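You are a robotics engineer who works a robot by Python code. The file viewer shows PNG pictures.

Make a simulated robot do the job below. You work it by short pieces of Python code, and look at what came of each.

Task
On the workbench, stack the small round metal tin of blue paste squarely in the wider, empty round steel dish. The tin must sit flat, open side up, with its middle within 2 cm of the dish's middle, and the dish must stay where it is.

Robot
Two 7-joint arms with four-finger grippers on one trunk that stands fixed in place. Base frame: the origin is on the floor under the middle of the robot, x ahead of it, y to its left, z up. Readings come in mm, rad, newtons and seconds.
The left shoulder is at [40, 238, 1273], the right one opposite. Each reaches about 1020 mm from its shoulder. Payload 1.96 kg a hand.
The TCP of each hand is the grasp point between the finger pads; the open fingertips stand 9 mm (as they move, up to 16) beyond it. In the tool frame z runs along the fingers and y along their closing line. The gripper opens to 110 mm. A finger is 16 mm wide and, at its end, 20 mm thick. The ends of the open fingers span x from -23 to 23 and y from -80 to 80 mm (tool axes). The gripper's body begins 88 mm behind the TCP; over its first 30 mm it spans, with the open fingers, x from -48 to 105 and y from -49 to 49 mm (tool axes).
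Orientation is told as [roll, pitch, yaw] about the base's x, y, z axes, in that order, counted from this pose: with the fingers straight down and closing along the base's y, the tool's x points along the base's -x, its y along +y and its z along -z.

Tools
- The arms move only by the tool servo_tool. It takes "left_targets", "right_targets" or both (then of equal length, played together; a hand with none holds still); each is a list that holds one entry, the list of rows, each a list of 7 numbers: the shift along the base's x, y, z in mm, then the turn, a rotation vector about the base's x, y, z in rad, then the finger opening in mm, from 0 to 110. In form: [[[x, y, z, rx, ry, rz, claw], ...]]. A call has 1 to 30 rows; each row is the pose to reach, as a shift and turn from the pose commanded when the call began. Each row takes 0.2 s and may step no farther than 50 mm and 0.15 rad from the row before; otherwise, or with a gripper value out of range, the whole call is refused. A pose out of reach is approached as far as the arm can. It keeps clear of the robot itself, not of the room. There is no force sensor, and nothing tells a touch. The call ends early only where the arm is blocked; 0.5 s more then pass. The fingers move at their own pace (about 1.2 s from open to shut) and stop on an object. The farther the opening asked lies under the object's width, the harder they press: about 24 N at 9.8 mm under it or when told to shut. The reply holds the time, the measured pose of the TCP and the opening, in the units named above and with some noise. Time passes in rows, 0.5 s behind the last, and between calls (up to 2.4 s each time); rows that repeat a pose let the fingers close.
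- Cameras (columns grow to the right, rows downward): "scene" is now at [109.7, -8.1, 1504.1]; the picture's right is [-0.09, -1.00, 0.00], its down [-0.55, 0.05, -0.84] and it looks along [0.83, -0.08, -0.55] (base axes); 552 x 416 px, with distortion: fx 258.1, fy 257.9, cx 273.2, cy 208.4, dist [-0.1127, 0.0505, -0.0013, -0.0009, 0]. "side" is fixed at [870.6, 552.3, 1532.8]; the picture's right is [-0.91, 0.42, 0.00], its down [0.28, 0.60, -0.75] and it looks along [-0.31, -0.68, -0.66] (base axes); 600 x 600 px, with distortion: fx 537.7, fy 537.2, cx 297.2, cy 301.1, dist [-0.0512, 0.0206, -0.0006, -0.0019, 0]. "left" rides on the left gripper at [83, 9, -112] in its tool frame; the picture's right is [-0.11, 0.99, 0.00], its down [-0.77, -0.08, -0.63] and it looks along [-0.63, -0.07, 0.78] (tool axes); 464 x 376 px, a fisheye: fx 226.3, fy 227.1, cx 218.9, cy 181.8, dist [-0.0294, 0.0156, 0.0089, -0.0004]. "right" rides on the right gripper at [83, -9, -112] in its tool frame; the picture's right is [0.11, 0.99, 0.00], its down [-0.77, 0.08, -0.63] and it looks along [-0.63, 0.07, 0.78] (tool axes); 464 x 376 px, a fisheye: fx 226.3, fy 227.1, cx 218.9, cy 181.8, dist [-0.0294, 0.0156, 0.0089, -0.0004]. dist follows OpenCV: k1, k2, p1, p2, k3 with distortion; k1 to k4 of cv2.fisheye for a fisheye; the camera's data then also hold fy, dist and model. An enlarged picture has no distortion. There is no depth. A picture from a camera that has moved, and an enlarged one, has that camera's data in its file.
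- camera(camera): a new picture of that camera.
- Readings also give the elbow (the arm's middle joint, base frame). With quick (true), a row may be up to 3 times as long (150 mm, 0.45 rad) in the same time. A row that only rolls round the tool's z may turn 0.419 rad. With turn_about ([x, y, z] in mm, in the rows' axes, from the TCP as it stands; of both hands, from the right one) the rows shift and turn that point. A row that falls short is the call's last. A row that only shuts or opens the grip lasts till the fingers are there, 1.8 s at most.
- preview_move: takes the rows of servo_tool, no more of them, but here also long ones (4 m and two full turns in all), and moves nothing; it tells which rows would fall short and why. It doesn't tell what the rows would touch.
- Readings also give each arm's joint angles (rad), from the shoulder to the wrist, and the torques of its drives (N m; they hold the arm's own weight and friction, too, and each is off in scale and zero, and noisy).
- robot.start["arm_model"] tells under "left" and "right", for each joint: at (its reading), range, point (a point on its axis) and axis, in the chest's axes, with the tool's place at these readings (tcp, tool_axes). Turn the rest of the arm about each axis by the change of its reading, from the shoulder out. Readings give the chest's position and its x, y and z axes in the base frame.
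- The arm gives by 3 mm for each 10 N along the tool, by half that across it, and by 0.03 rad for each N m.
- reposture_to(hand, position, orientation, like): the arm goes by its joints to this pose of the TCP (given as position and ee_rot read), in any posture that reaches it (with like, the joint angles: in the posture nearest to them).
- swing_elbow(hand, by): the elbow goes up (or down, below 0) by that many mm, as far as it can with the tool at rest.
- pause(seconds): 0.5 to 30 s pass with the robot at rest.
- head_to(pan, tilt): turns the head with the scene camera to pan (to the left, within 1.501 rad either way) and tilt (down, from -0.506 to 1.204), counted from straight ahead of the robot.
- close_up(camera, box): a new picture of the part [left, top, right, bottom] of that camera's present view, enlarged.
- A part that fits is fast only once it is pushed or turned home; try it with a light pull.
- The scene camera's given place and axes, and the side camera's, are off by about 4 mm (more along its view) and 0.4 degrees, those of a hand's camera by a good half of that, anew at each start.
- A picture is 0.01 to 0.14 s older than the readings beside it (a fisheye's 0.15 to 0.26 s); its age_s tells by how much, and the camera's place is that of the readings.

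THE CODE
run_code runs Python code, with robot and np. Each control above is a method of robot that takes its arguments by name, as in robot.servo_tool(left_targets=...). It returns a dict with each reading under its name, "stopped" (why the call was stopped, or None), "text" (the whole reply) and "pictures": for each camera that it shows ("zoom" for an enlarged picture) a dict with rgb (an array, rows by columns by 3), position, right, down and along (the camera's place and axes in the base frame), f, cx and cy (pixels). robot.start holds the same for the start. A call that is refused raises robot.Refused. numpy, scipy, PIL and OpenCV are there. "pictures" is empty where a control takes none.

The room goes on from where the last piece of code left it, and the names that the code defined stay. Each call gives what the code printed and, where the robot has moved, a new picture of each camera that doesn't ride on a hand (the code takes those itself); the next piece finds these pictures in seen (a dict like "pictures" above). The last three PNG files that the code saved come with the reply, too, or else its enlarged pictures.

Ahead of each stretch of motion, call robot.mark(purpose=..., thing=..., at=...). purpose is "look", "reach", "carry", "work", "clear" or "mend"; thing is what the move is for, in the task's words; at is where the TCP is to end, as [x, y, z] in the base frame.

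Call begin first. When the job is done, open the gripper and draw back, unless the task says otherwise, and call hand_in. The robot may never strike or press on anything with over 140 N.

Request:
begin()

```text
The code runs in /workdir/runs/start0.
time: 0.0
left_position: [411.2, 174.3, 1186.2]
left_ee_rot: [-0.003, 0.001, 0.003]
left_opening: 110.1
left_joint angles: [1.841, 0.745, -1.454, 2.269, -1.913, 2.051, -2.278]
left_joint torques: [25.42, -1.81, 10.24, -5.36, -0.23, -0.13, -0.17]
left_elbow: [373.5, 515.1, 1370.2]
right_position: [402.1, -193.3, 1173.7]
right_ee_rot: [0.003, 0.002, 0.0]
right_opening: 110.0
right_joint angles: [1.721, 0.789, -1.335, 2.314, -2.014, 2.171, -2.335]
right_joint torques: [19.88, -1.5, 7.56, -3.12, -0.01, -0.05, 0.0]
right_elbow: [370.3, -530.6, 1330.3]
chest position: [0.5, 0.6, 1273.3]
chest axes: [[1.0, 0.0, 0.0], [0.0, 1.0, 0.0], [0.0, 0.0, 1.0]]
head pan, tilt: [-0.091, 0.581]
at 0 s; pictures: scene, side
```

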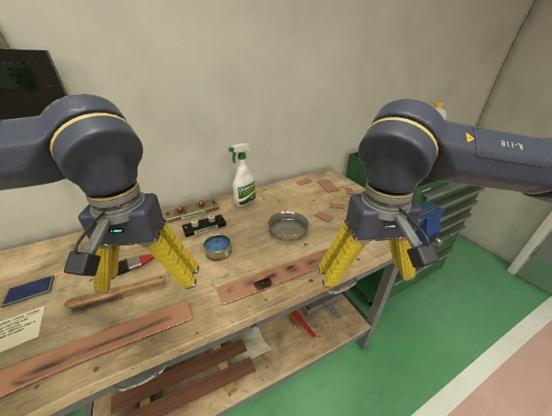

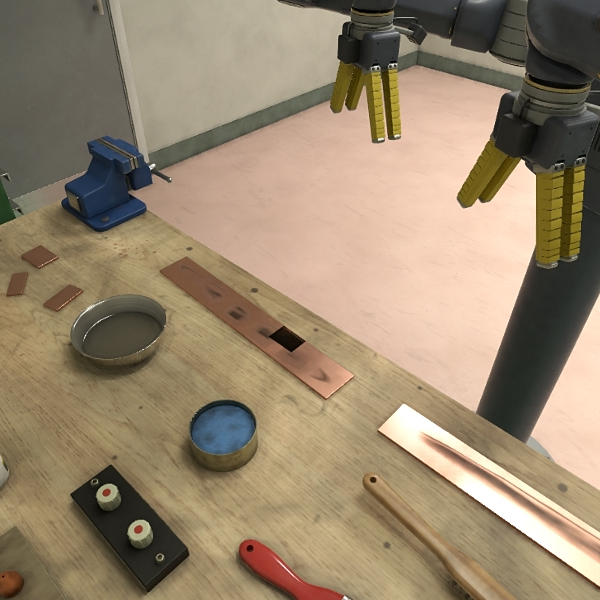

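```python
from PIL import Image
import cv2
print(robot.start.keys())
for k,v in robot.start['pictures'].items():
    print(k,{a:b for a,b in v.items() if a!='rgb'})
print(robot.start['arm_model'])
Z={}
def zoom(name,cam,box):
    r=robot.close_up(camera=cam,box=box)
    p=r['pictures']['zoom']
    Z[name]=p
    Image.fromarray(p['rgb']).save(name+'.png')
    print(name,p['rgb'].shape,{a:b for a,b in p.items() if a!='rgb'})
    return p
zoom('sc_all','scene',[190,190,320,290])
zoom('sd_tin','side',[170,380,280,490])
zoom('sd_dish','side',[60,270,180,390])
```

```text
dict_keys(['stopped', 'text', 'time', 'left_position', 'left_ee_rot', 'left_opening', 'left_joint angles', 'left_joint torques', 'left_elbow', 'right_position', 'right_ee_rot', 'right_opening', 'right_joint angles', 'right_joint torques', 'right_elbow', 'chest position', 'chest axes', 'head pan, tilt', 'pictures', 'arm_model'])
scene {'position': array([ 109.7,   -8.1, 1504.1]), 'right': array([-0.0904, -0.9959,  0.    ]), 'down': array([-0.5463,  0.0496, -0.8361]), 'along': array([ 0.8327, -0.0756, -0.5486]), 'f': 258.1, 'cx': 273.2, 'cy': 208.4, 'fy': 257.9, 'dist': array([-0.1127,  0.0505, -0.0013, -0.0009,  0.    ]), 'model': 'radial', 'age_s': 0.034}
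right {'position': array([ 320.6, -201.2, 1285. ]), 'right': array([-1.068e-01,  9.943e-01, -3.000e-04]), 'down': array([0.7727, 0.0833, 0.6293]), 'along': array([ 0.6256,  0.067 , -0.7772]), 'f': 226.3, 'cx': 218.9, 'cy': 181.8, 'fy': 227.1, 'dist': array([-0.0294,  0.0156,  0.0089, -0.0004]), 'model': 'fisheye', 'age_s': 0.185}
left {'position': array([ 327. ,  182.4, 1299.9]), 'right': array([0.104 , 0.9946, 0.0017]), 'down': array([ 0.7721, -0.0818,  0.6302]), 'along': array([ 0.627 , -0.0642, -0.7764]), 'f': 226.3, 'cx': 218.9, 'cy': 181.8, 'fy': 227.1, 'dist': array([-0.0294,  0.0156,  0.0089, -0.0004]), 'model': 'fisheye', 'age_s': 0.195}
side {'position': array([ 870.6,  552.3, 1532.8]), 'right': array([-0.909 ,  0.4169,  0.    ]), 'down': array([ 0.275 ,  0.5997, -0.7515]), 'along': array([-0.3133, -0.6831, -0.6598]), 'f': 537.7, 'cx': 297.2, 'cy': 301.1, 'fy': 537.2, 'dist': array([-0.0512,  0.0206, -0.0006, -0.0019,  0.    ]), 'model': 'radial', 'age_s': 0.056}
{'left': {'at': [1.84202, 0.74613, -1.45473, 2.2684, -1.91288, 2.05129, -2.27818], 'range': [[-1.15192, 2.96706], [-0.40143, 2.56563], [-2.56563, 2.56563], [0.03491, 2.51327], [-2.86234, 2.86234], [-2.86234, 2.86234], [-3.00197, 3.00197]], 'point': [[40.0, 161.1, 0.0], [40.0, 238.3, 0.0], [133.9, 328.4, 26.1], [373.5, 514.6, 96.7], [406.8, 406.9, 118.6], [411.4, 174.5, 141.4], [411.3, 174.4, 86.4]], 'axis': [[0.0, -1.0, 0.0], [-0.2678, 0.0, 0.9635], [-0.7075, -0.6788, -0.1967], [0.3418, -0.0851, -0.9359], [-0.0196, 0.995, -0.0976], [0.6574, 0.5646, 0.4991], [0.0006, 0.0012, 1.0]], 'slides': [False, False, False, False, False, False, False], 'tcp': [411.2, 174.2, -86.4], 'tool_axes': [[-1.0, -0.002, 0.0006], [-0.002, 1.0, -0.0012], [-0.0006, -0.0012, -1.0]]}, 'right': {'at': [1.72177, 0.78906, -1.33448,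 2.31466, -2.01394, 2.17136, -2.33455], 'range': [[-1.15192, 2.96706], [-0.40143, 2.56563], [-2.56563, 2.56563], [0.03491, 2.51327], [-2.86234, 2.86234], [-2.86234, 2.86234], [-3.00197, 3.00197]], 'point': [[40.0, -161.1, 0.0], [40.0, -238.3, 0.0], [132.5, -332.5, 14.1], [369.6, -529.7, 58.0], [401.5, -423.4, 87.3], [402.6, -193.5, 128.1], [402.5, -193.4, 73.1]], 'axis': [[0.0, -1.0, 0.0], [0.1504, 0.0, -0.9886], [0.6965, -0.7097, 0.106], [-0.3104, -0.1649, 0.9362], [0.0045, 0.9846, 0.1749], [-0.6261, 0.5994, -0.4987], [-0.0011, 0.0014, -1.0]], 'slides': [False, False, False, False, False, False, False], 'tcp': [402.3, -193.2, -99.7], 'tool_axes': [[-1.0, -0.0002, 0.0011], [-0.0003, 1.0, 0.0014], [-0.0011, 0.0014, -1.0]]}}
sc_all (417, 552, 3) {'position': array([ 109.7,   -8.1, 1504.1]), 'right': array([-0.0904, -0.9959,  0.    ]), 'down': array([-0.5463,  0.0496, -0.8361]), 'along': array([ 0.8327, -0.0756, -0.5486]), 'f': 1053.9, 'cx': 352.3, 'cy': 76.0, 'age_s': 0.034}
sd_tin (600, 600, 3) {'position': array([ 870.6,  552.3, 1532.8]), 'right': array([-0.909 ,  0.4169,  0.    ]), 'down': array([ 0.275 ,  0.5997, -0.7515]), 'along': array([-0.3133, -0.6831, -0.6598]), 'f': 2891.0, 'cx': 690.5, 'cy': -425.3, 'age_s': 0.056}
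sd_dish (600, 600, 3) {'position': array([ 870.6,  552.3, 1532.8]), 'right': array([-0.909 ,  0.4169,  0.    ]), 'down': array([ 0.275 ,  0.5997, -0.7515]), 'along': array([-0.3133, -0.6831, -0.6598]), 'f': 2648.3, 'cx': 1177.8, 'cy': 155.6, 'age_s': 0.056}
at 0 s; pictures: sc_all.png, sd_tin.png, sd_dish.png
```

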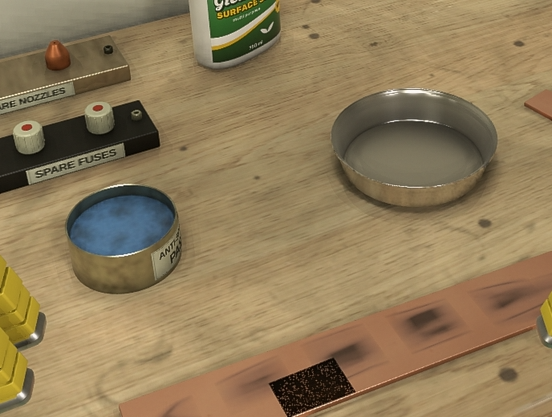

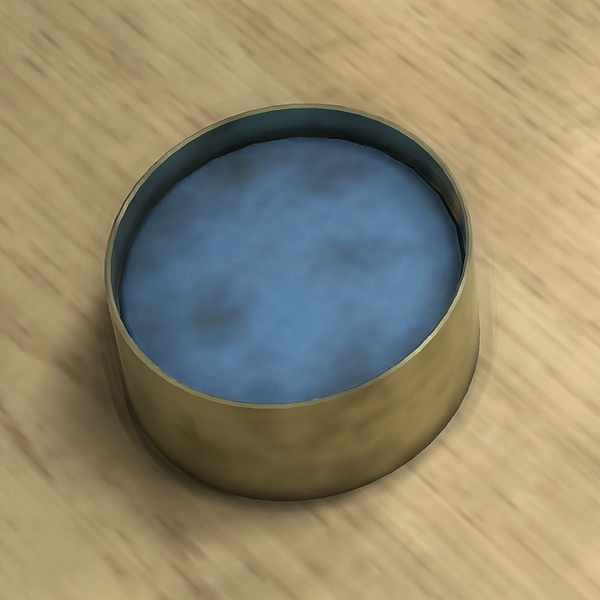

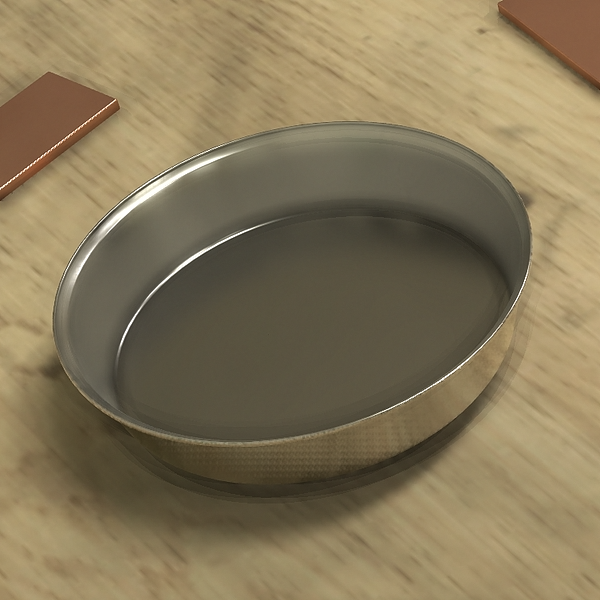

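```python
zoom('sc_tin','scene',[194,229,242,265])
zoom('sc_dish','scene',[258,203,318,248])
a=robot.camera(camera='left')['pictures']['left']; b=robot.camera(camera='right')['pictures']['right']
Z['L0']=a;Z['R0']=b
Image.fromarray(np.hstack([a['rgb'],b['rgb']])).resize((1856,752),Image.LANCZOS).save('hands.png')
```

```text
sc_tin (417, 552, 3) {'position': array([ 109.7,   -8.1, 1504.1]), 'right': array([-0.0904, -0.9959,  0.    ]), 'down': array([-0.5463,  0.0496, -0.8361]), 'along': array([ 0.8327, -0.0756, -0.5486]), 'f': 2897.4, 'cx': 902.7, 'cy': -231.2, 'age_s': 0.034}
sc_dish (417, 552, 3) {'position': array([ 109.7,   -8.1, 1504.1]), 'right': array([-0.0904, -0.9959,  0.    ]), 'down': array([-0.5463,  0.0496, -0.8361]), 'along': array([ 0.8327, -0.0756, -0.5486]), 'f': 2362.2, 'cx': 139.3, 'cy': 50.4, 'age_s': 0.034}
at 0 s; pictures: sc_tin.png, sc_dish.png, hands.png
```

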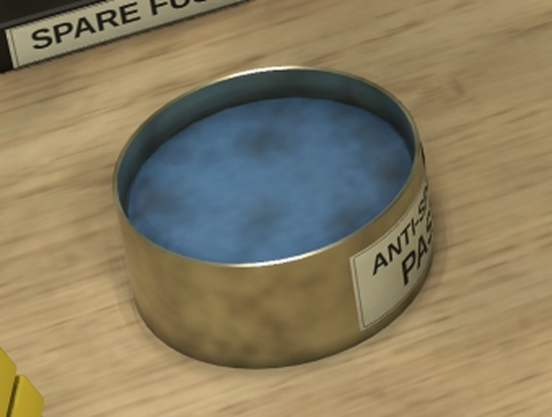

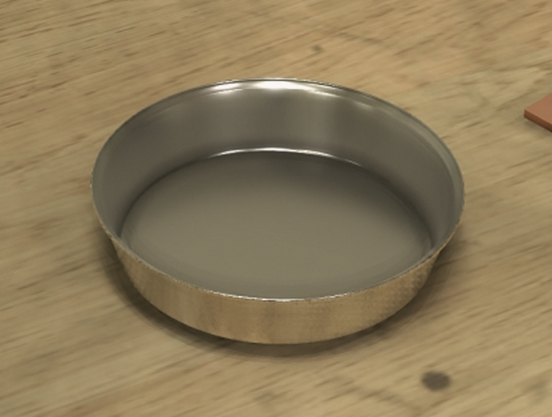

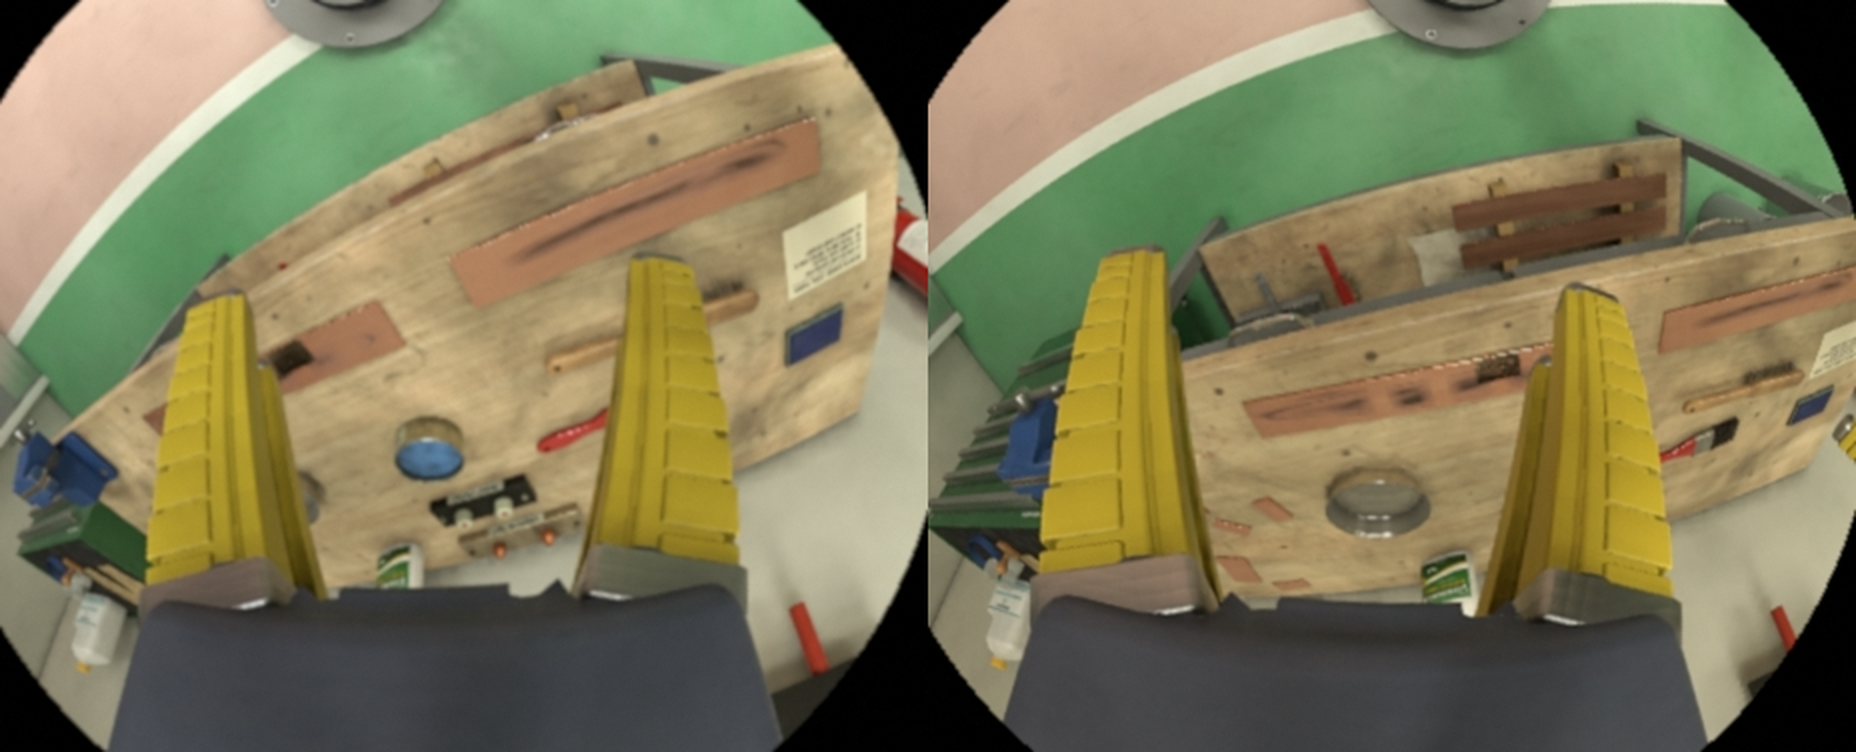

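```python
from scipy.optimize import least_squares
def proj(p,P):
    P=np.atleast_2d(P)-p['position']
    x=P@p['right'];y=P@p['down'];z=P@p['along']
    m=p.get('model')
    if m=='fisheye':
        r=np.hypot(x,y);th=np.arctan2(r,z);k=p['dist']
        td=th*(1+k[0]*th**2+k[1]*th**4+k[2]*th**6+k[3]*th**8)
        return np.c_[p['f']*td*x/r+p['cx'],p['fy']*td*y/r+p['cy']]
    a=x/z;b=y/z
    if m=='radial':
        k1,k2,p1,p2,k3=p['dist'];r2=a*a+b*b;s=1+k1*r2+k2*r2*r2
        a,b=a*s+2*p1*a*b+p2*(r2+2*a*a),b*s+p1*(r2+2*b*b)+2*p2*a*b
    return np.c_[p['f']*a+p['cx'],p.get('fy',p['f'])*b+p['cy']]
def ray(p,uv):
    uv=np.atleast_2d(np.array(uv,float))
    a=(uv[:,0]-p['cx'])/p['f'];b=(uv[:,1]-p['cy'])/p.get('fy',p['f'])
    m=p.get('model')
    if m=='fisheye':
        u=cv2.fisheye.undistortPoints(np.c_[a,b][None],np.eye(3),np.array(p['dist'],float))[0];a,b=u.T
    elif m=='radial':
        u=cv2.undistortPoints(np.c_[a,b][:,None],np.eye(3),np.array(p['dist'],float))[:,0];a,b=u.T
    d=a[:,None]*p['right']+b[:,None]*p['down']+p['along']
    return d/np.linalg.norm(d,axis=1)[:,None]
def onz(p,uv,z):
    d=ray(p,uv);t=(z-p['position'][2])/d[:,2]
    return p['position']+t[:,None]*d
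def circ(c,n=200):
    t=np.linspace(0,2*np.pi,n)
    return np.c_[c[0]+c[3]*np.cos(t),c[1]+c[3]*np.sin(t),np.full(n,c[2])]
def fitc(obs,x0):
    def res(c):
        o=[]
        for n,uv in obs.items():
            P=onz(Z[n],uv,c[2]);o+=list(np.hypot(P[:,0]-c[0],P[:,1]-c[1])-c[3])
        return np.array(o)
    s=least_squares(res,x0);return s.x,np.round(s.fun,1)
tin_obs={'sd_tin':[(105,270),(310,103),(472,238),(270,408),(150,370),(400,369),(180,143),(420,141)],
 'sc_tin':[(113,190),(280,67),(421,142),(240,267),(150,247),(370,227),(170,101),(380,90)]}
dish_obs={'sd_dish':[(52,320),(350,121),(532,240),(220,446),(100,411),(400,407),(150,181),(470,151)],
 'sc_dish':[(91,188),(275,78),(465,195),(280,301),(150,270),(400,276),(150,108),(400,112)]}
tin,r=fitc(tin_obs,[620,120,900,35]);print(tin,r)
dish,r=fitc(dish_obs,[700,-120,900,60]);print(dish,r)
def draw(n,cs,s=1):
    im=cv2.resize(Z[n]['rgb'],None,fx=s,fy=s,interpolation=cv2.INTER_CUBIC).copy()
    for c in cs:
        for u in proj(Z[n],circ(c,72)): cv2.circle(im,(int(round((u[0]+.5)*s-.5)),int(round((u[1]+.5)*s-.5))),1,(255,0,0),-1)
    return im
# bottoms
for n,uv in {'sd_tin':[(300,501),(200,478),(400,470),(460,400)],'sc_tin':[(260,368),(170,345),(370,338)]}.items():
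    s=least_squares(lambda z:np.hypot(*(onz(Z[n],uv,z[0])[:,:2]-tin[:2]).T)-tin[3],[tin[2]-30]);print(n,s.x,s.fun)
for n,uv in {'sd_dish':[(120,345),(160,283),(240,232),(350,214),(460,237)],'sc_dish':[(275,150),(200,160),(350,162),(135,205),(420,212)]}.items():
    print(n,onz(Z[n],uv,dish[2]-25))
Image.fromarray(np.hstack([draw('sd_tin',[tin]),draw('sd_dish',[dish])])).save('a.png')
Image.fromarray(np.hstack([draw('sc_tin',[tin]),draw('sc_dish',[dish])])).save('b.png')
Image.fromarray(np.hstack([draw('L0',[tin,dish],3)[450:1000,500:1000],draw('R0',[tin,dish],3)[450:1000,700:1200]])).save('c.png')
```

```text
[781.85457465 120.67117186 932.31038939  45.20764615] [ 0.6  0.8 -0.3 -0.5  0.6 -0.1  0.8 -0.3  0.1 -0.3 -0.1 -0.1  0.7 -0.4
  0.1 -1.4]
[ 871.80032945 -133.46955748  934.57235954   75.4824711 ] [ 0.5  1.3 -0.1  0.1  0.5 -0.1  0.7 -0.2  0.   0.5 -0.1 -0.3  1.1 -1.
 -1.5 -1.5]
sd_tin [892.5572544] [ 0.24971183 -0.3437861   0.55320545 -0.94282181]
sc_tin [892.50250219] [-0.02573462 -0.20095526  0.15814293]
sd_dish [[ 931.25545417 -152.31866488  909.57235954]
 [ 914.72860092 -177.06506542  909.57235954]
 [ 885.71061429 -191.59847131  909.57235954]
 [ 849.3127809  -185.01620685  909.57235954]
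 [ 817.23867396 -157.41299132  909.57235954]]
sc_dish [[ 928.88030317 -141.2094487   909.57235954]
 [ 924.50841055 -108.1908786   909.57235954]
 [ 917.25688908 -171.95881529  909.57235954]
 [ 895.19326825  -77.61284647  909.57235954]
 [ 879.68806832 -195.10442885  909.57235954]]
at 0 s; pictures: a.png, b.png, c.png
```

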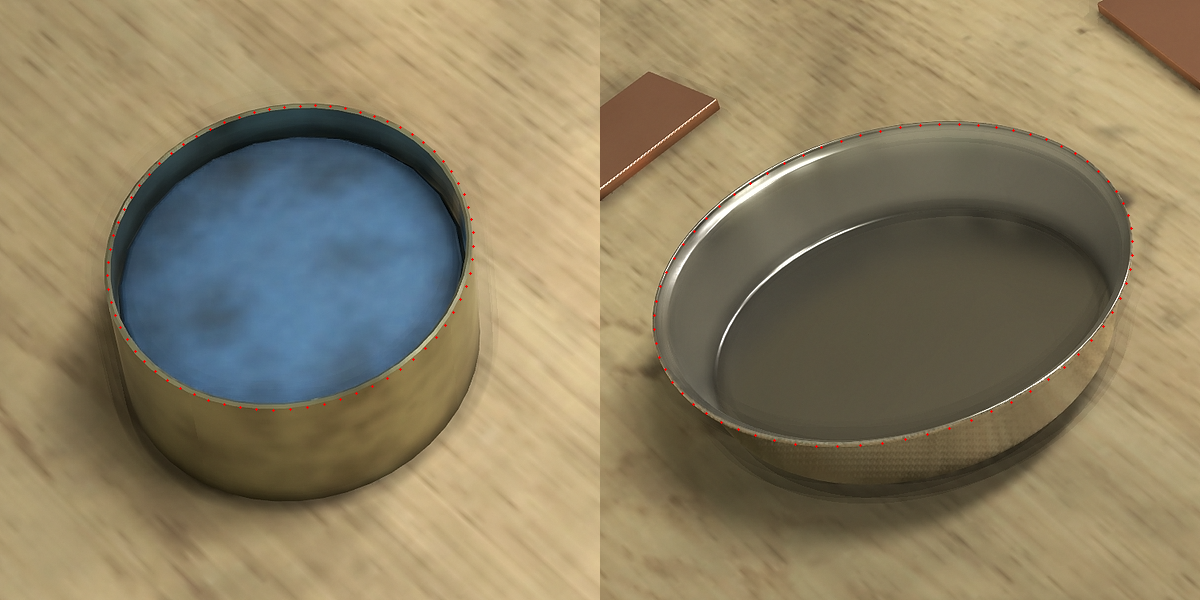

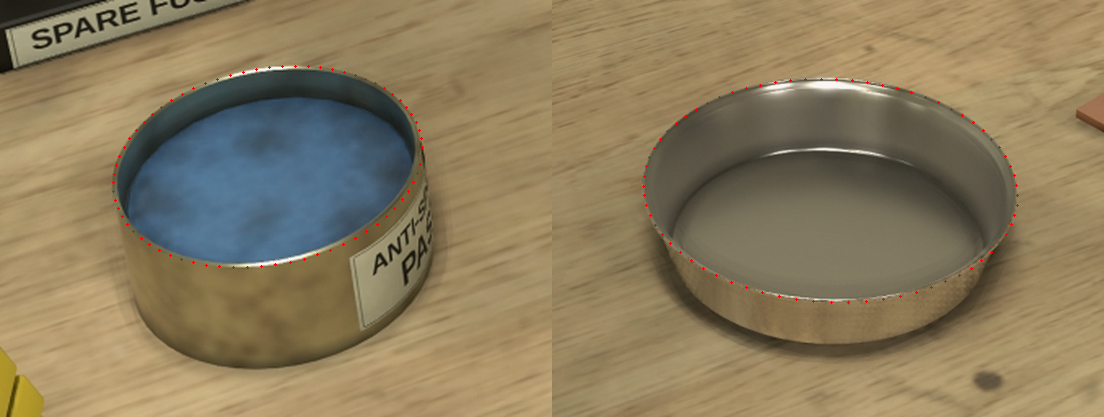

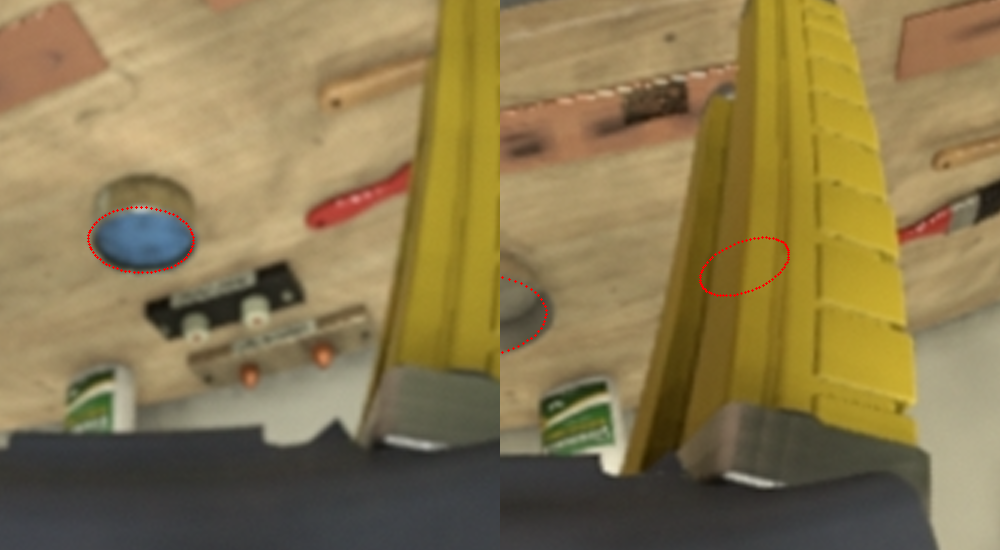

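```python
zoom('sd_L','side',[440,90,600,280])
zoom('sc_L','scene',[60,190,220,310])
zoom('sc_R','scene',[300,180,450,300])
for n,uv in {'sd_dish':[(120,345),(160,283),(240,232),(350,214),(460,237)],'sc_dish':[(275,150),(200,160),(350,162),(135,205),(420,212)]}.items():
    s=least_squares(lambda z:np.hypot(*(onz(Z[n],uv,z[0])[:,:2]-dish[:2]).T)-z[1],[900,65]);print(n,'inner floor',s.x,s.fun)
for n,uv in {'sd_dish':[(200,479),(280,484),(380,464),(460,419),(498,370)],'sc_dish':[(280,344),(200,332),(150,303),(360,332),(410,300)]}.items():
    s=least_squares(lambda z:np.hypot(*(onz(Z[n],uv,z[0])[:,:2]-dish[:2]).T)-z[1],[900,65]);print(n,'outer',s.x,s.fun)
```

```text
sd_L (600, 600, 3) {'position': array([ 870.6,  552.3, 1532.8]), 'right': array([-0.909 ,  0.4169,  0.    ]), 'down': array([ 0.275 ,  0.5997, -0.7515]), 'along': array([-0.3133, -0.6831, -0.6598]), 'f': 1657.3, 'cx': -363.8, 'cy': 665.2, 'age_s': 0.056}
sc_L (417, 552, 3) {'position': array([ 109.7,   -8.1, 1504.1]), 'right': array([-0.0904, -0.9959,  0.    ]), 'down': array([-0.5463,  0.0496, -0.8361]), 'along': array([ 0.8327, -0.0756, -0.5486]), 'f': 821.8, 'cx': 722.1, 'cy': 66.2, 'age_s': 0.034}
sc_R (417, 552, 3) {'position': array([ 109.7,   -8.1, 1504.1]), 'right': array([-0.0904, -0.9959,  0.    ]), 'down': array([-0.5463,  0.0496, -0.8361]), 'along': array([ 0.8327, -0.0756, -0.5486]), 'f': 848.6, 'cx': -76.2, 'cy': 97.2, 'age_s': 0.034}
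sd_dish inner floor [905.05513457  63.64568164] [ 0.86234215  1.62186543  1.40386753 -2.41483793 -1.47323717]
sc_dish inner floor [905.99578472  63.07515568] [-0.48172706 -0.40279949  0.87672539 -0.91349956  0.92130072]
sd_dish outer [905.23116628  65.67179667] [ 0.44641638 -0.84327068  0.05581052  0.8560431  -0.51499932]
sc_dish outer [903.36988108  63.95934207] [-0.63083445  0.69802357  0.35357995 -0.03969754 -0.38107152]
at 0 s; pictures: sd_L.png, sc_L.png, sc_R.png
```

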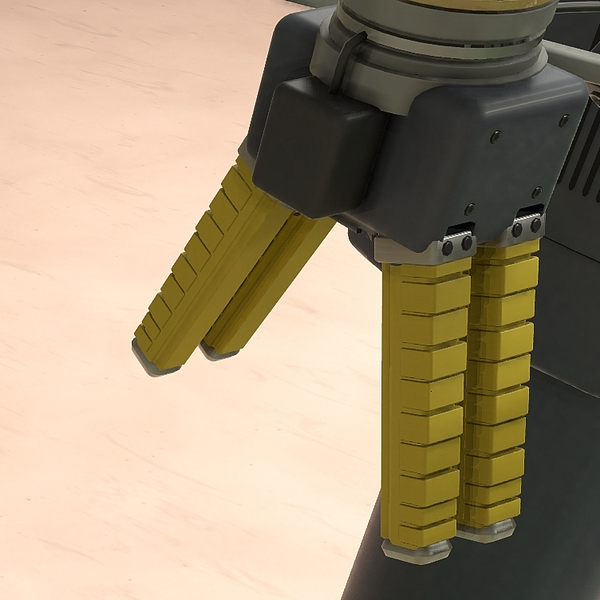

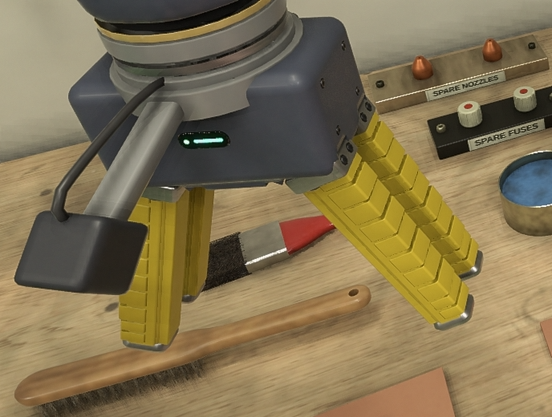

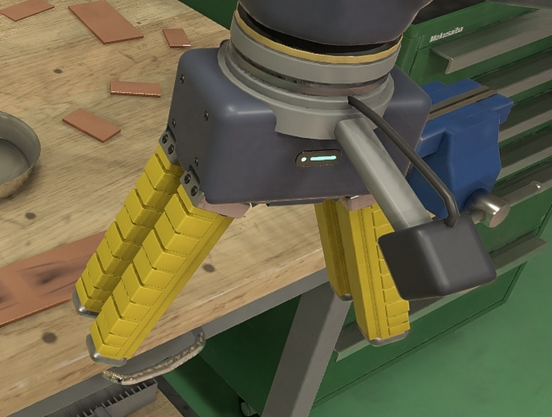

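```python
def zq(name,cam,box):
    p=robot.close_up(camera=cam,box=box)['pictures']['zoom'];Z[name]=p;return p
zq('sc_w','scene',[170,170,370,320]);zq('sd_w','side',[0,220,380,600])
zq('L_w','left',[50,60,180,170]);zq('R_w','right',[50,75,180,180])
def rect(p,z,x0=560,x1=1060,y0=-400,y1=300,s=1.2):
    X,Y=np.meshgrid(np.arange(x1,x0,-1/s),np.arange(y1,y0,-1/s),indexing='ij')
    uv=proj(p,np.c_[X.ravel(),Y.ravel(),np.full(X.size,z)]).astype(np.float32)
    return cv2.remap(p['rgb'],uv[:,0].reshape(X.shape),uv[:,1].reshape(X.shape),cv2.INTER_CUBIC),X,Y
A,X,Y=rect(Z['sc_w'],897);B,_,_=rect(Z['sd_w'],897);C,_,_=rect(Z['L_w'],897);D,_,_=rect(Z['R_w'],897)
Image.fromarray(np.vstack([np.hstack([A,B]),np.hstack([C,D])])).save('a.png')
Image.fromarray(np.hstack([Z['sc_w']['rgb'],Z['sd_w']['rgb'][:417]])).save('b.png')
print([Z[n]['rgb'].shape for n in ['L_w','R_w']])
Image.fromarray(np.hstack([Z['L_w']['rgb'],Z['R_w']['rgb']])).save('c.png')
```

```text
[(464, 464, 3), (464, 464, 3)]
at 0 s; pictures: a.png, b.png, c.png
```

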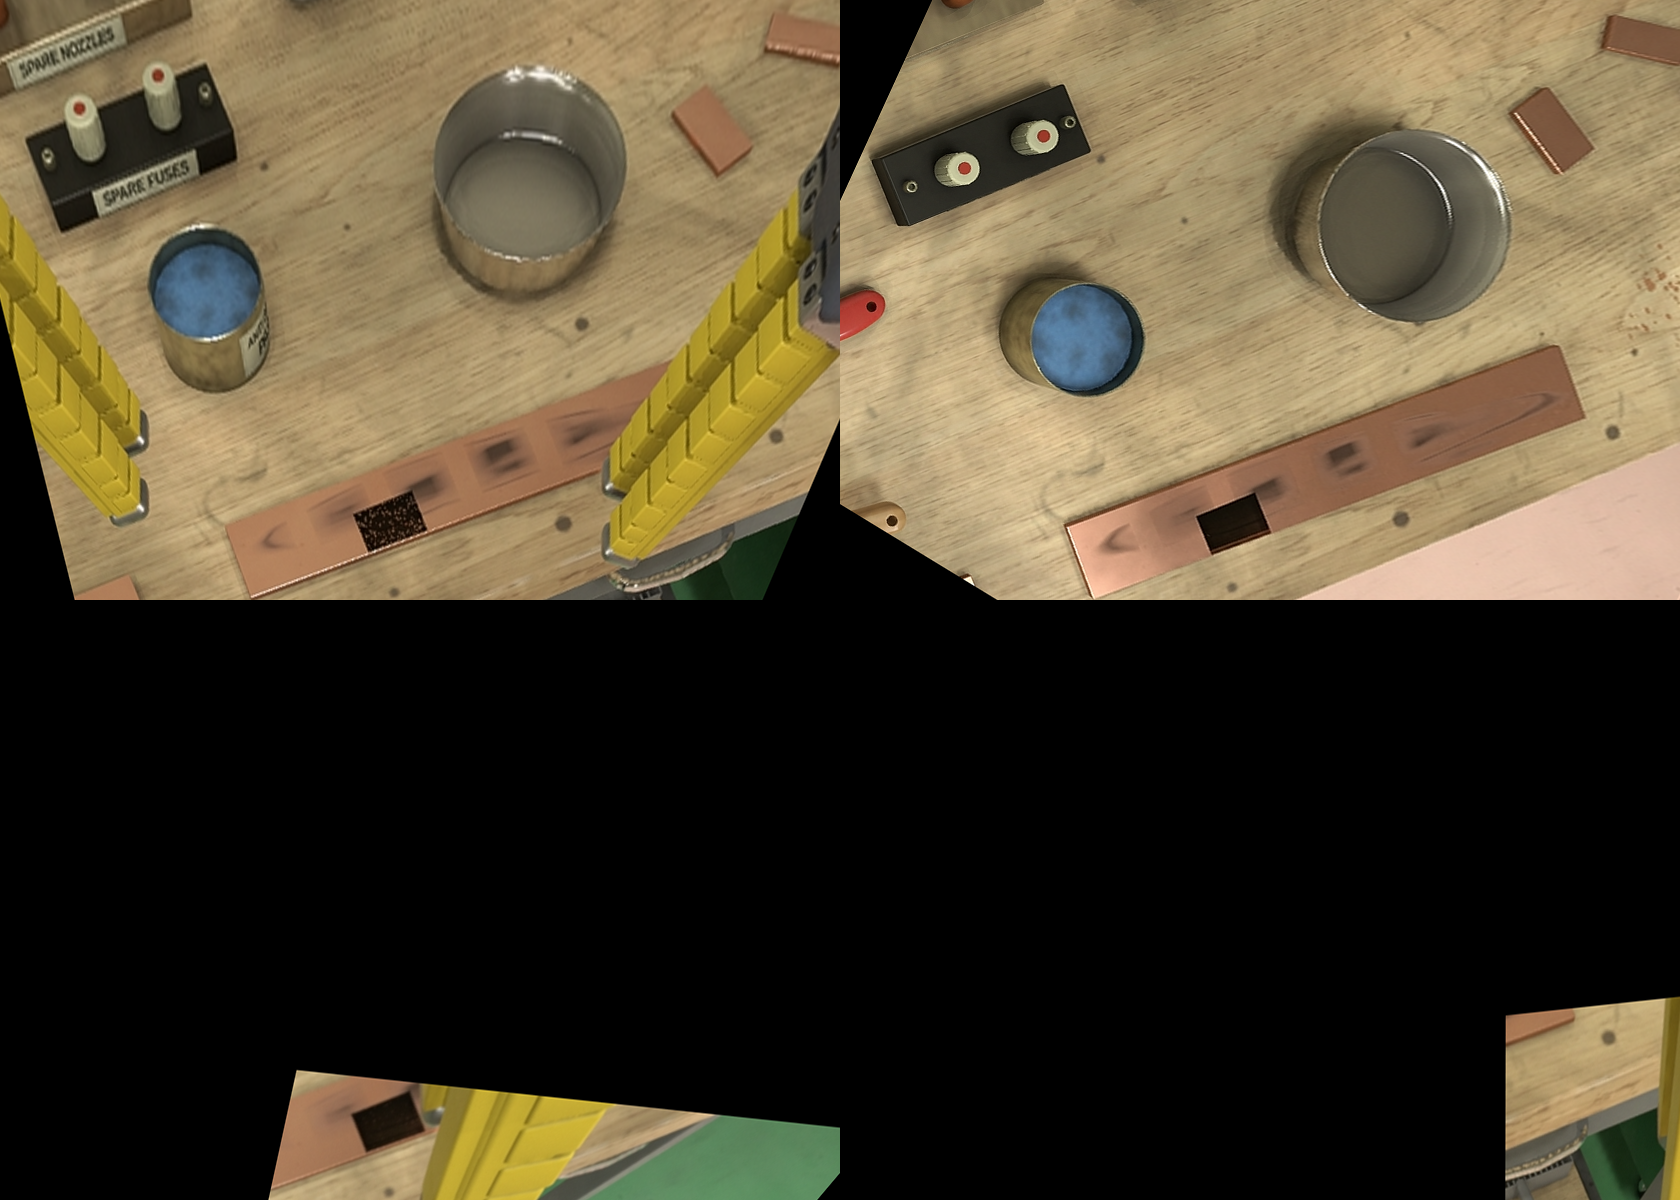

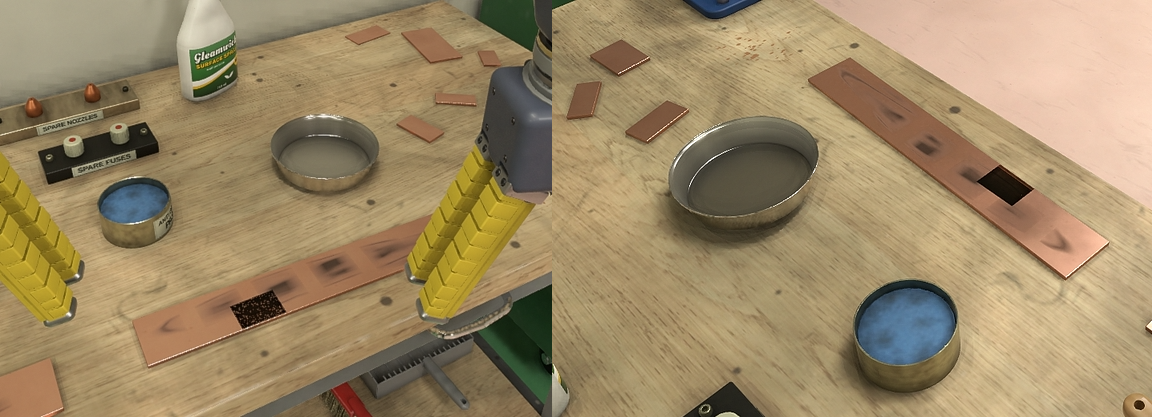

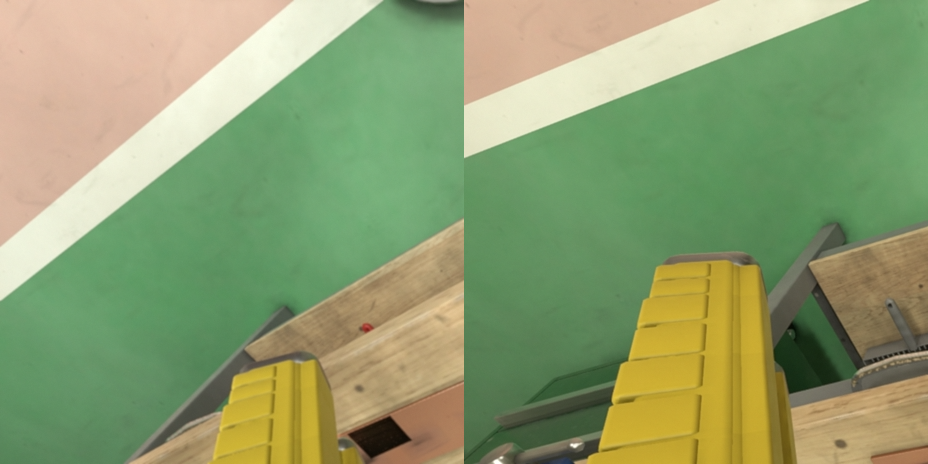

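```python
u=proj(Z['R0'],dish[:3])[0];print(u)
zq('R_dish','right',[int(u[0]-40),int(u[1]-45),int(u[0]+40),int(u[1]+35)])
u=proj(Z['L0'],tin[:3])[0];print(u)
zq('L_tin','left',[int(u[0]-40),int(u[1]-45),int(u[0]+40),int(u[1]+35)])
Image.fromarray(np.hstack([draw('R_dish',[dish],2),draw('L_tin',[tin,[tin[0],tin[1],893,tin[3]]],2)])).save('a.png')
g=lambda im:(255*(im/255.)**0.7).astype(np.uint8)
Image.fromarray(g(cv2.resize(Z['sd_dish']['rgb'][80:560],None,fx=2,fy=2,interpolation=cv2.INTER_CUBIC))).save('b.png')
Image.fromarray(g(cv2.resize(Z['sc_dish']['rgb'],None,fx=2,fy=2,interpolation=cv2.INTER_CUBIC))).save('c.png')
```

```text
[221.90212346 255.88875574]
[213.20110318 230.21978171]
at 0 s; pictures: a.png, b.png, c.png
```

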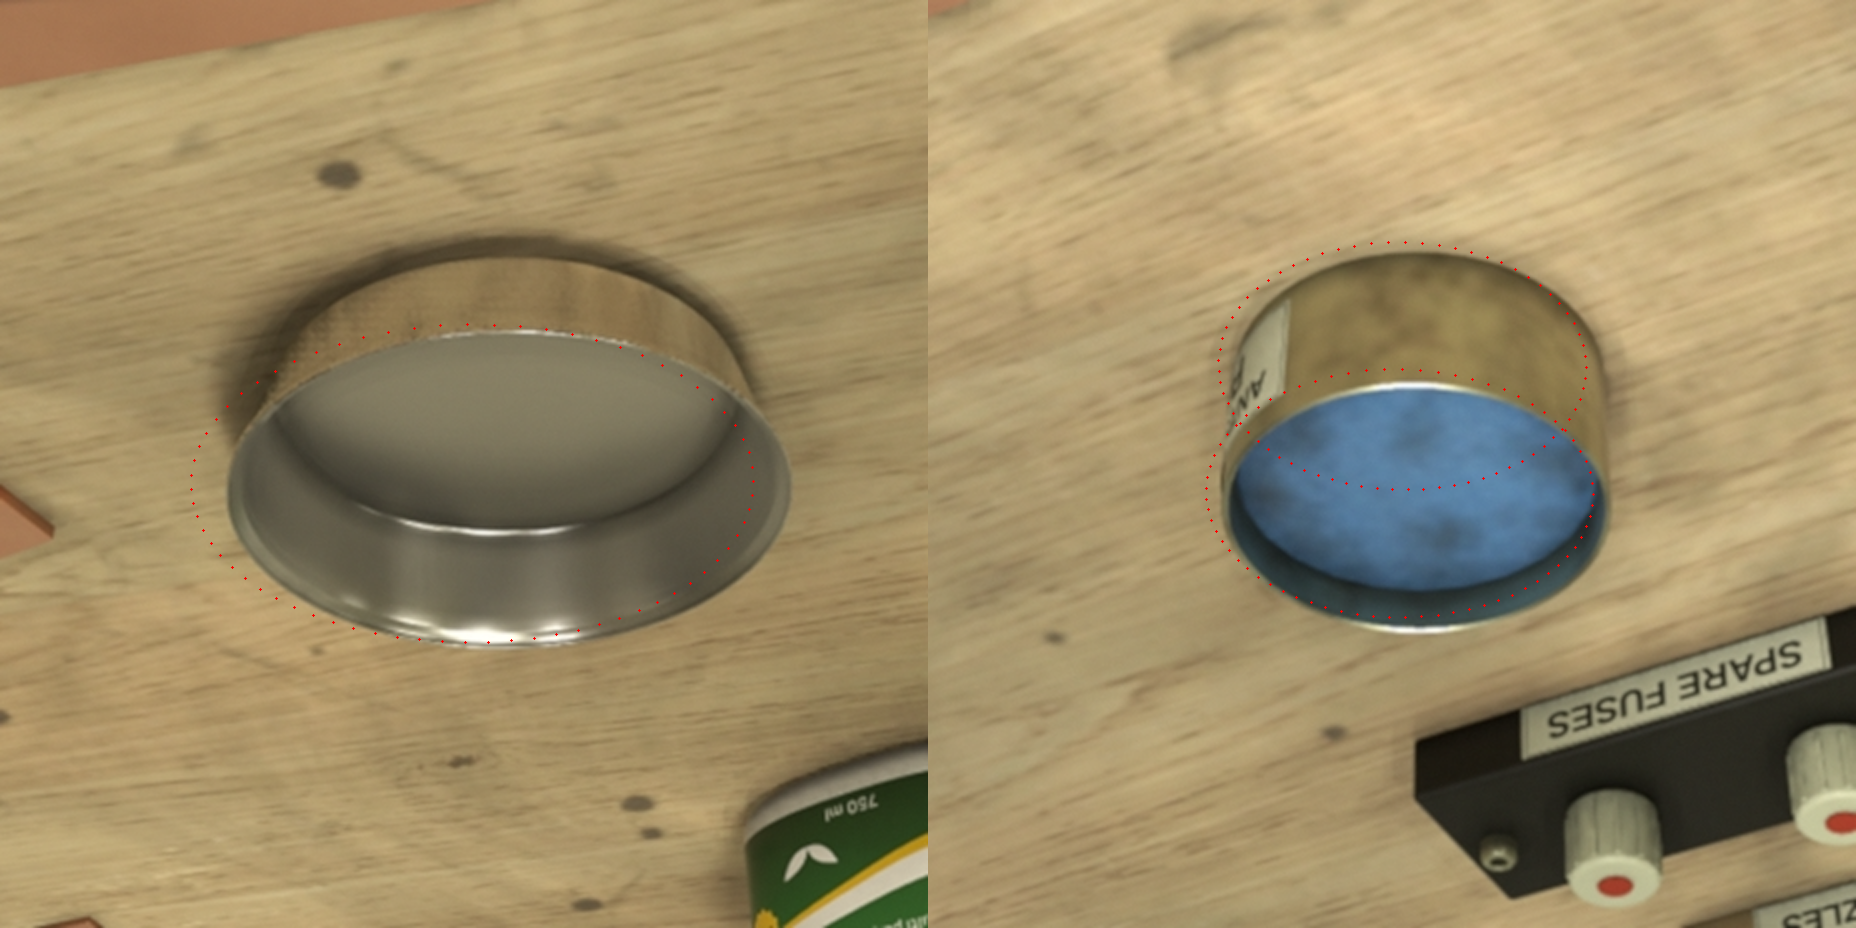

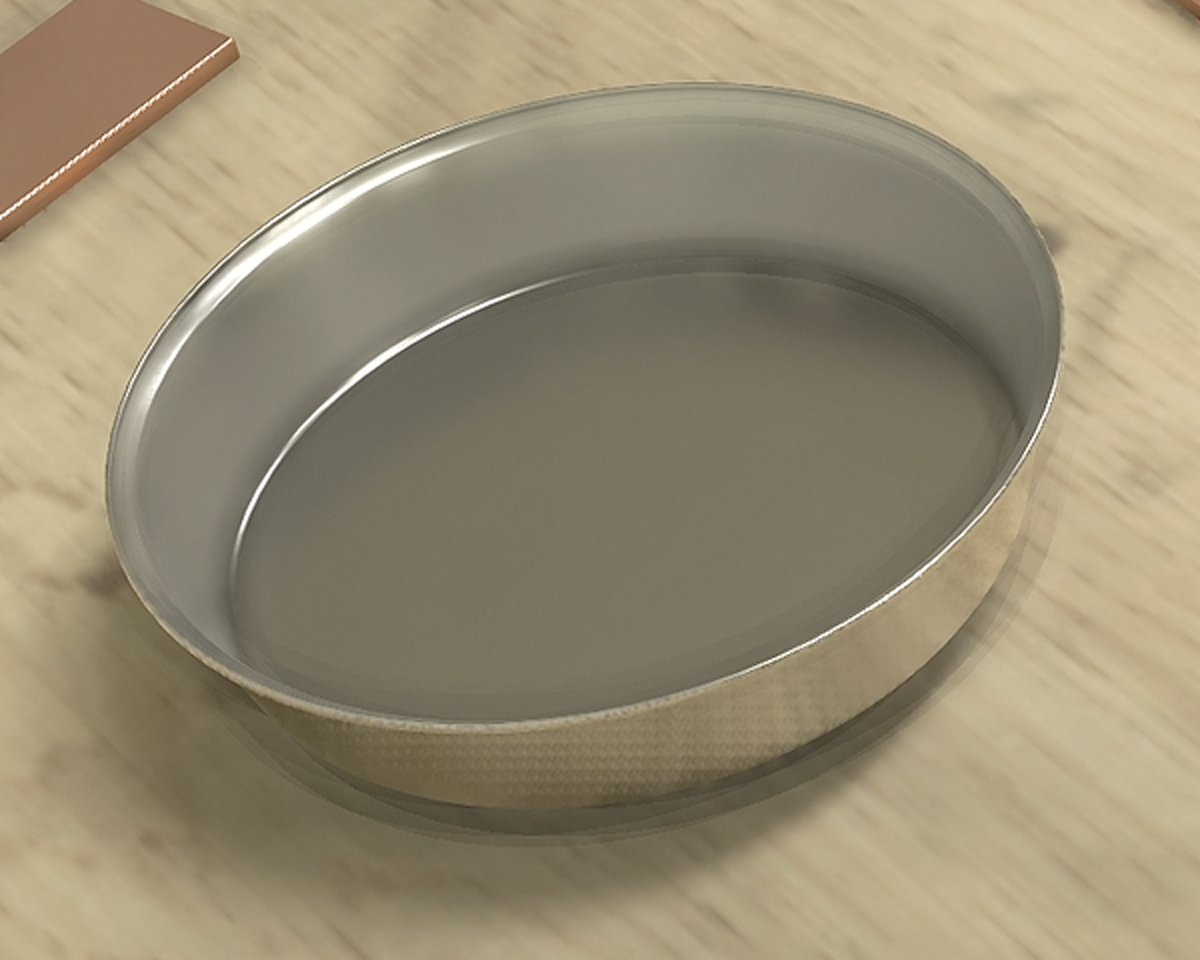

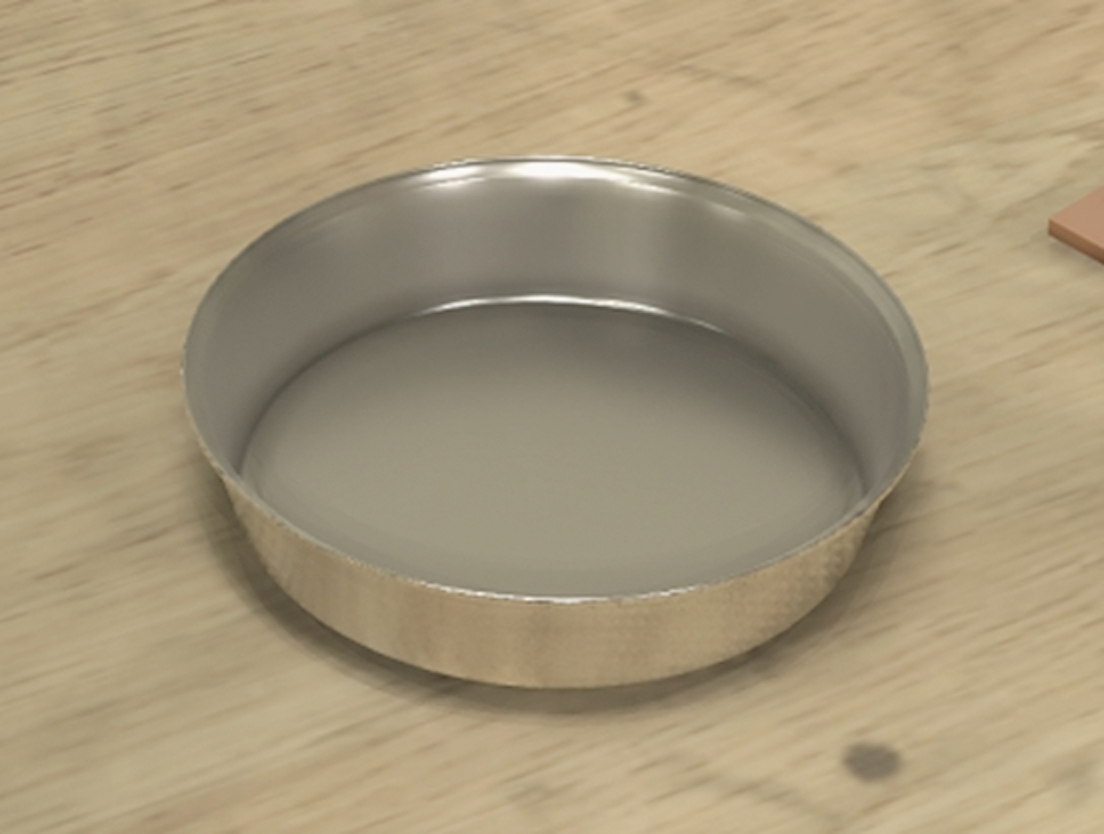

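```python
from scipy.spatial.transform import Rotation as Rot
from scipy.ndimage import gaussian_filter
base={'scene':robot.start['pictures']['scene'],'side':robot.start['pictures']['side'],'left':Z['L0'],'right':Z['R0']}
def tile(cam,P,half):
    u=proj(base[cam],P)[0];H,W=base[cam]['rgb'].shape[:2]
    if not(10<u[0]<W-10 and 10<u[1]<H-10): return None
    b=[int(max(0,u[0]-half)),int(max(0,u[1]-half)),int(min(W,u[0]+half)),int(min(H,u[1]+half))]
    return robot.close_up(camera=cam,box=b)['pictures']['zoom']
def patch(p,c,z,h,s=1.0):
    X,Y=np.meshgrid(c[0]+np.arange(-h,h+1)*s,c[1]+np.arange(-h,h+1)*s,indexing='ij')
    uv=proj(p,np.c_[X.ravel(),Y.ravel(),np.full(X.size,z)]).astype(np.float32)
    im=cv2.remap(p['rgb'],uv[:,0].reshape(X.shape),uv[:,1].reshape(X.shape),cv2.INTER_LINEAR).astype(np.float32)
    return im
def hp(im):
    g_=np.log(im.mean(2)+5);return (gaussian_filter(g_,1.3)-gaussian_filter(g_,7)).astype(np.float32)
T={}
cs=[(x,y) for x in (560,680,800,920,1040) for y in (-340,-220,-100,20,140,260,380)]
for c in cs:
    for cam,h in (('scene',35),('side',70),('left',40),('right',40)):
        try: T[c,cam]=tile(cam,[c[0],c[1],894],h)
        except robot.Refused as e: T[c,cam]=None
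M=[]
for c in cs:
  for dx in (-30,30):
    for dy in (-30,30):
        cc=(c[0]+dx,c[1]+dy);ims={}
        for cam in base:
            if T[c,cam] is None: continue
            im=patch(T[c,cam],cc,894,42)
            core=im[14:-14,14:-14]
            r_,g_,b_=core[...,0]+1,core[...,1]+1,core[...,2]+1
            wood=((g_/r_>0.76)&(g_/r_<0.98)&(b_/r_>0.47)&(b_/r_<0.78)&(r_>70)).mean()
            if wood>0.96: ims[cam]=hp(im)
        ks=list(ims)
        for i in range(len(ks)):
            for j in range(i+1,len(ks)):
                R_=cv2.matchTemplate(ims[ks[j]],ims[ks[i]][17:-17,17:-17],cv2.TM_CCOEFF_NORMED)
                a_,b_=np.unravel_index(R_.argmax(),R_.shape)
                if R_.max()>0.7 and 0<a_<34 and 0<b_<34:
                    da=.5*(R_[a_-1,b_]-R_[a_+1,b_])/(R_[a_-1,b_]-2*R_[a_,b_]+R_[a_+1,b_]);db=.5*(R_[a_,b_-1]-R_[a_,b_+1])/(R_[a_,b_-1]-2*R_[a_,b_]+R_[a_,b_+1])
                    M.append((ks[i],ks[j],np.array([*cc,894.]),np.array([cc[0]+a_+da-17,cc[1]+b_+db-17,894.]),R_.max(),T[c,ks[i]],T[c,ks[j]]))
from collections import Counter
print(Counter((m[0],m[1]) for m in M))
cams=list(base)
def corr(p,x):
    R=Rot.from_rotvec(x[3:]).as_matrix();q=dict(p);q['position']=p['position']+x[:3]
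    for k in('right','down','along'):q[k]=R@p[k]
    return q
def mv(P,pos,x,z):
    d=Rot.from_rotvec(x[3:]).apply(P-pos);o=pos+x[:3];return (o+d*(z-o[2])/d[2])[:2]
sig={'scene':(3,.005),'side':(3,.005),'left':(1.8,.004),'right':(1.8,.004)}
def res(x):
    o=[]
    for a,b,Pa,Pb,_,pa,pb in M:
        o+=list((mv(Pa,pa['position'],x[6*cams.index(a):][:6],x[24])-mv(Pb,pb['position'],x[6*cams.index(b):][:6],x[24]))/0.7)
    o=np.array(o);o=np.sign(o)*np.sqrt(2*np.log1p(o*o/2))
    pr=np.concatenate([np.r_[x[6*i:6*i+3]/sig[c][0],x[6*i+3:6*i+6]/sig[c][1]] for i,c in enumerate(cams)])
    return np.r_[o,pr]
s=least_squares(res,np.r_[np.zeros(24),894],x_scale=np.r_[np.tile([1,1,1,.001,.001,.001],4),1])
np.set_printoptions(suppress=True,precision=4,linewidth=150)
print(s.x[:24].reshape(4,6),s.x[24],np.median(abs(s.fun[:-24]))*.7,np.sqrt(np.linalg.inv(s.jac.T@s.jac)[24,24]))
CX={c:s.x[6*i:6*i+6] for i,c in enumerate(cams)};zt=s.x[24]
Image.fromarray(Z['sc_all']['rgb']).save('a.png')
```

```text
Counter({('scene', 'right'): 26, ('side', 'left'): 21, ('scene', 'left'): 18, ('side', 'right'): 15, ('scene', 'side'): 14, ('left', 'right'): 12})
[[-0.1055 -0.3596  2.8611  0.0067 -0.0002  0.0007]
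 [-3.163   1.3178 -0.2591 -0.0018  0.0008 -0.0013]
 [ 0.4807 -0.2574  0.2079 -0.0045  0.0014  0.0032]
 [ 0.696  -0.0875 -1.144   0.0012 -0.0037 -0.0076]] 899.0137658663792 0.2125022491634952 1.9387531185879354
at 0 s; pictures: a.png
```

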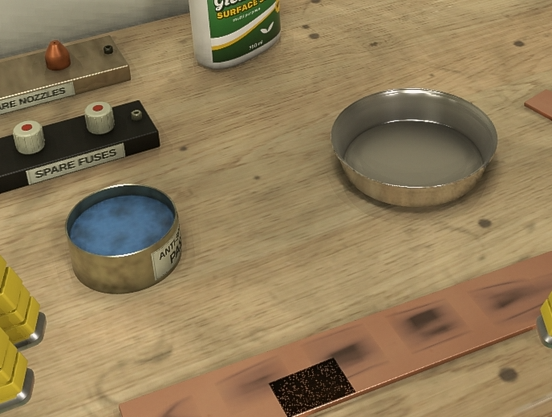

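```python
camof={'sc':'scene','sd':'side','L':'left','R':'right'}
for n in ['sc_tin','sc_dish','sd_tin','sd_dish','R_dish','L_tin']:
    Z[n+'c']=corr(Z[n],CX[camof[n.split('_')[0]]])
h=lambda pts,ox=0,oy=0:[((x-ox+.5)/2-.5,(y+.5)/2-.5+oy) for x,y in pts]
to={k+'c':v for k,v in tin_obs.items()};to['L_tinc']=h([(1222,500),(1612,508),(1415,382),(1420,633),(1300,402),(1530,406)],928)
tin,r=fitc(to,tin);print('tin rim',tin,r)
tb,r=fitc({'sd_tinc':[(300,501),(200,478),(400,470),(460,400)],'sc_tinc':[(260,368),(170,345),(370,338)],'L_tinc':h([(1415,252),(1300,280),(1530,277),(1595,340)],928)},[*tin[:2],899,45]);print('tin bottom',tb,r)
do={k+'c':v for k,v in dish_obs.items()};do['R_dishc']=h([(227,490),(792,485),(510,329),(505,648),(350,360),(670,358)])
dish,r=fitc(do,dish);print('dish rim',dish,r)
df,r=fitc({'sd_dishc':h([(232,590),(275,465),(400,348),(550,285),(720,270),(900,305),(1000,385)],0,80),'sc_dishc':h([(550,300),(400,320),(700,322),(270,405),(840,425)]),'R_dishc':h([(505,533),(400,520),(620,518),(300,455),(715,448)])},[*dish[:2],905,63]);print('floor',df,r)
db,r=fitc({'sd_dishc':h([(530,808),(400,792),(700,783),(900,683),(1000,565)],0,80),'sc_dishc':h([(560,688),(400,662),(720,662),(290,595),(830,590)]),'R_dishc':h([(510,257),(400,272),(620,272),(320,315),(700,315)])},[*dish[:2],905,63]);print('outer',db,r)
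Image.fromarray(np.hstack([draw('sd_dishc',[dish,df,db],2)[160:1088],draw('R_dishc',[dish,df,db],2)])).save('a.png')
Image.fromarray(np.hstack([draw('sd_tinc',[tin,tb],2)[160:1088],draw('L_tinc',[tin,tb],2)])).save('b.png')
```

```text
tin rim [778.924  124.6015 938.644   44.9979] [-0.2  0.3  0.  -0.3  0.2  0.4 -0.  -0.4 -0.4 -0.3  0.5 -0.1  0.2  0.2 -0.1 -1.2 -0.3  0.2 -0.4  1.2  0.6 -0.1]
tin bottom [779.0315 124.7953 898.1276  44.2772] [ 0.2 -0.6  0.8 -0.2 -0.1 -0.3  0.7 -0.5 -0.1 -0.1  0.2]
dish rim [ 867.5436 -128.1523  940.4084   74.9321] [ 0.1  1.   0.2  0.5  0.5  0.5  0.2 -0.2 -0.5  0.1  0.6  0.1  0.8  0.1 -1.8 -1.8 -0.  -0.  -0.1  1.3 -0.6 -1. ]
floor [ 868.6382 -127.9605  911.6498   62.4704] [-0.5 -0.2  0.4 -0.2 -2.3 -0.4  1.7 -1.2 -1.   1.  -0.7  1.2  0.2  0.9  1.9 -0.3 -0.5]
outer [ 867.3049 -128.3328  910.2385   63.8936] [-0.1  0.4 -0.3 -0.2 -0.3  0.1  0.5  0.2 -0.   0.2 -0.4  0.2  0.1 -0.5  0.1]
at 0 s; pictures: none, as the robot has not moved
```

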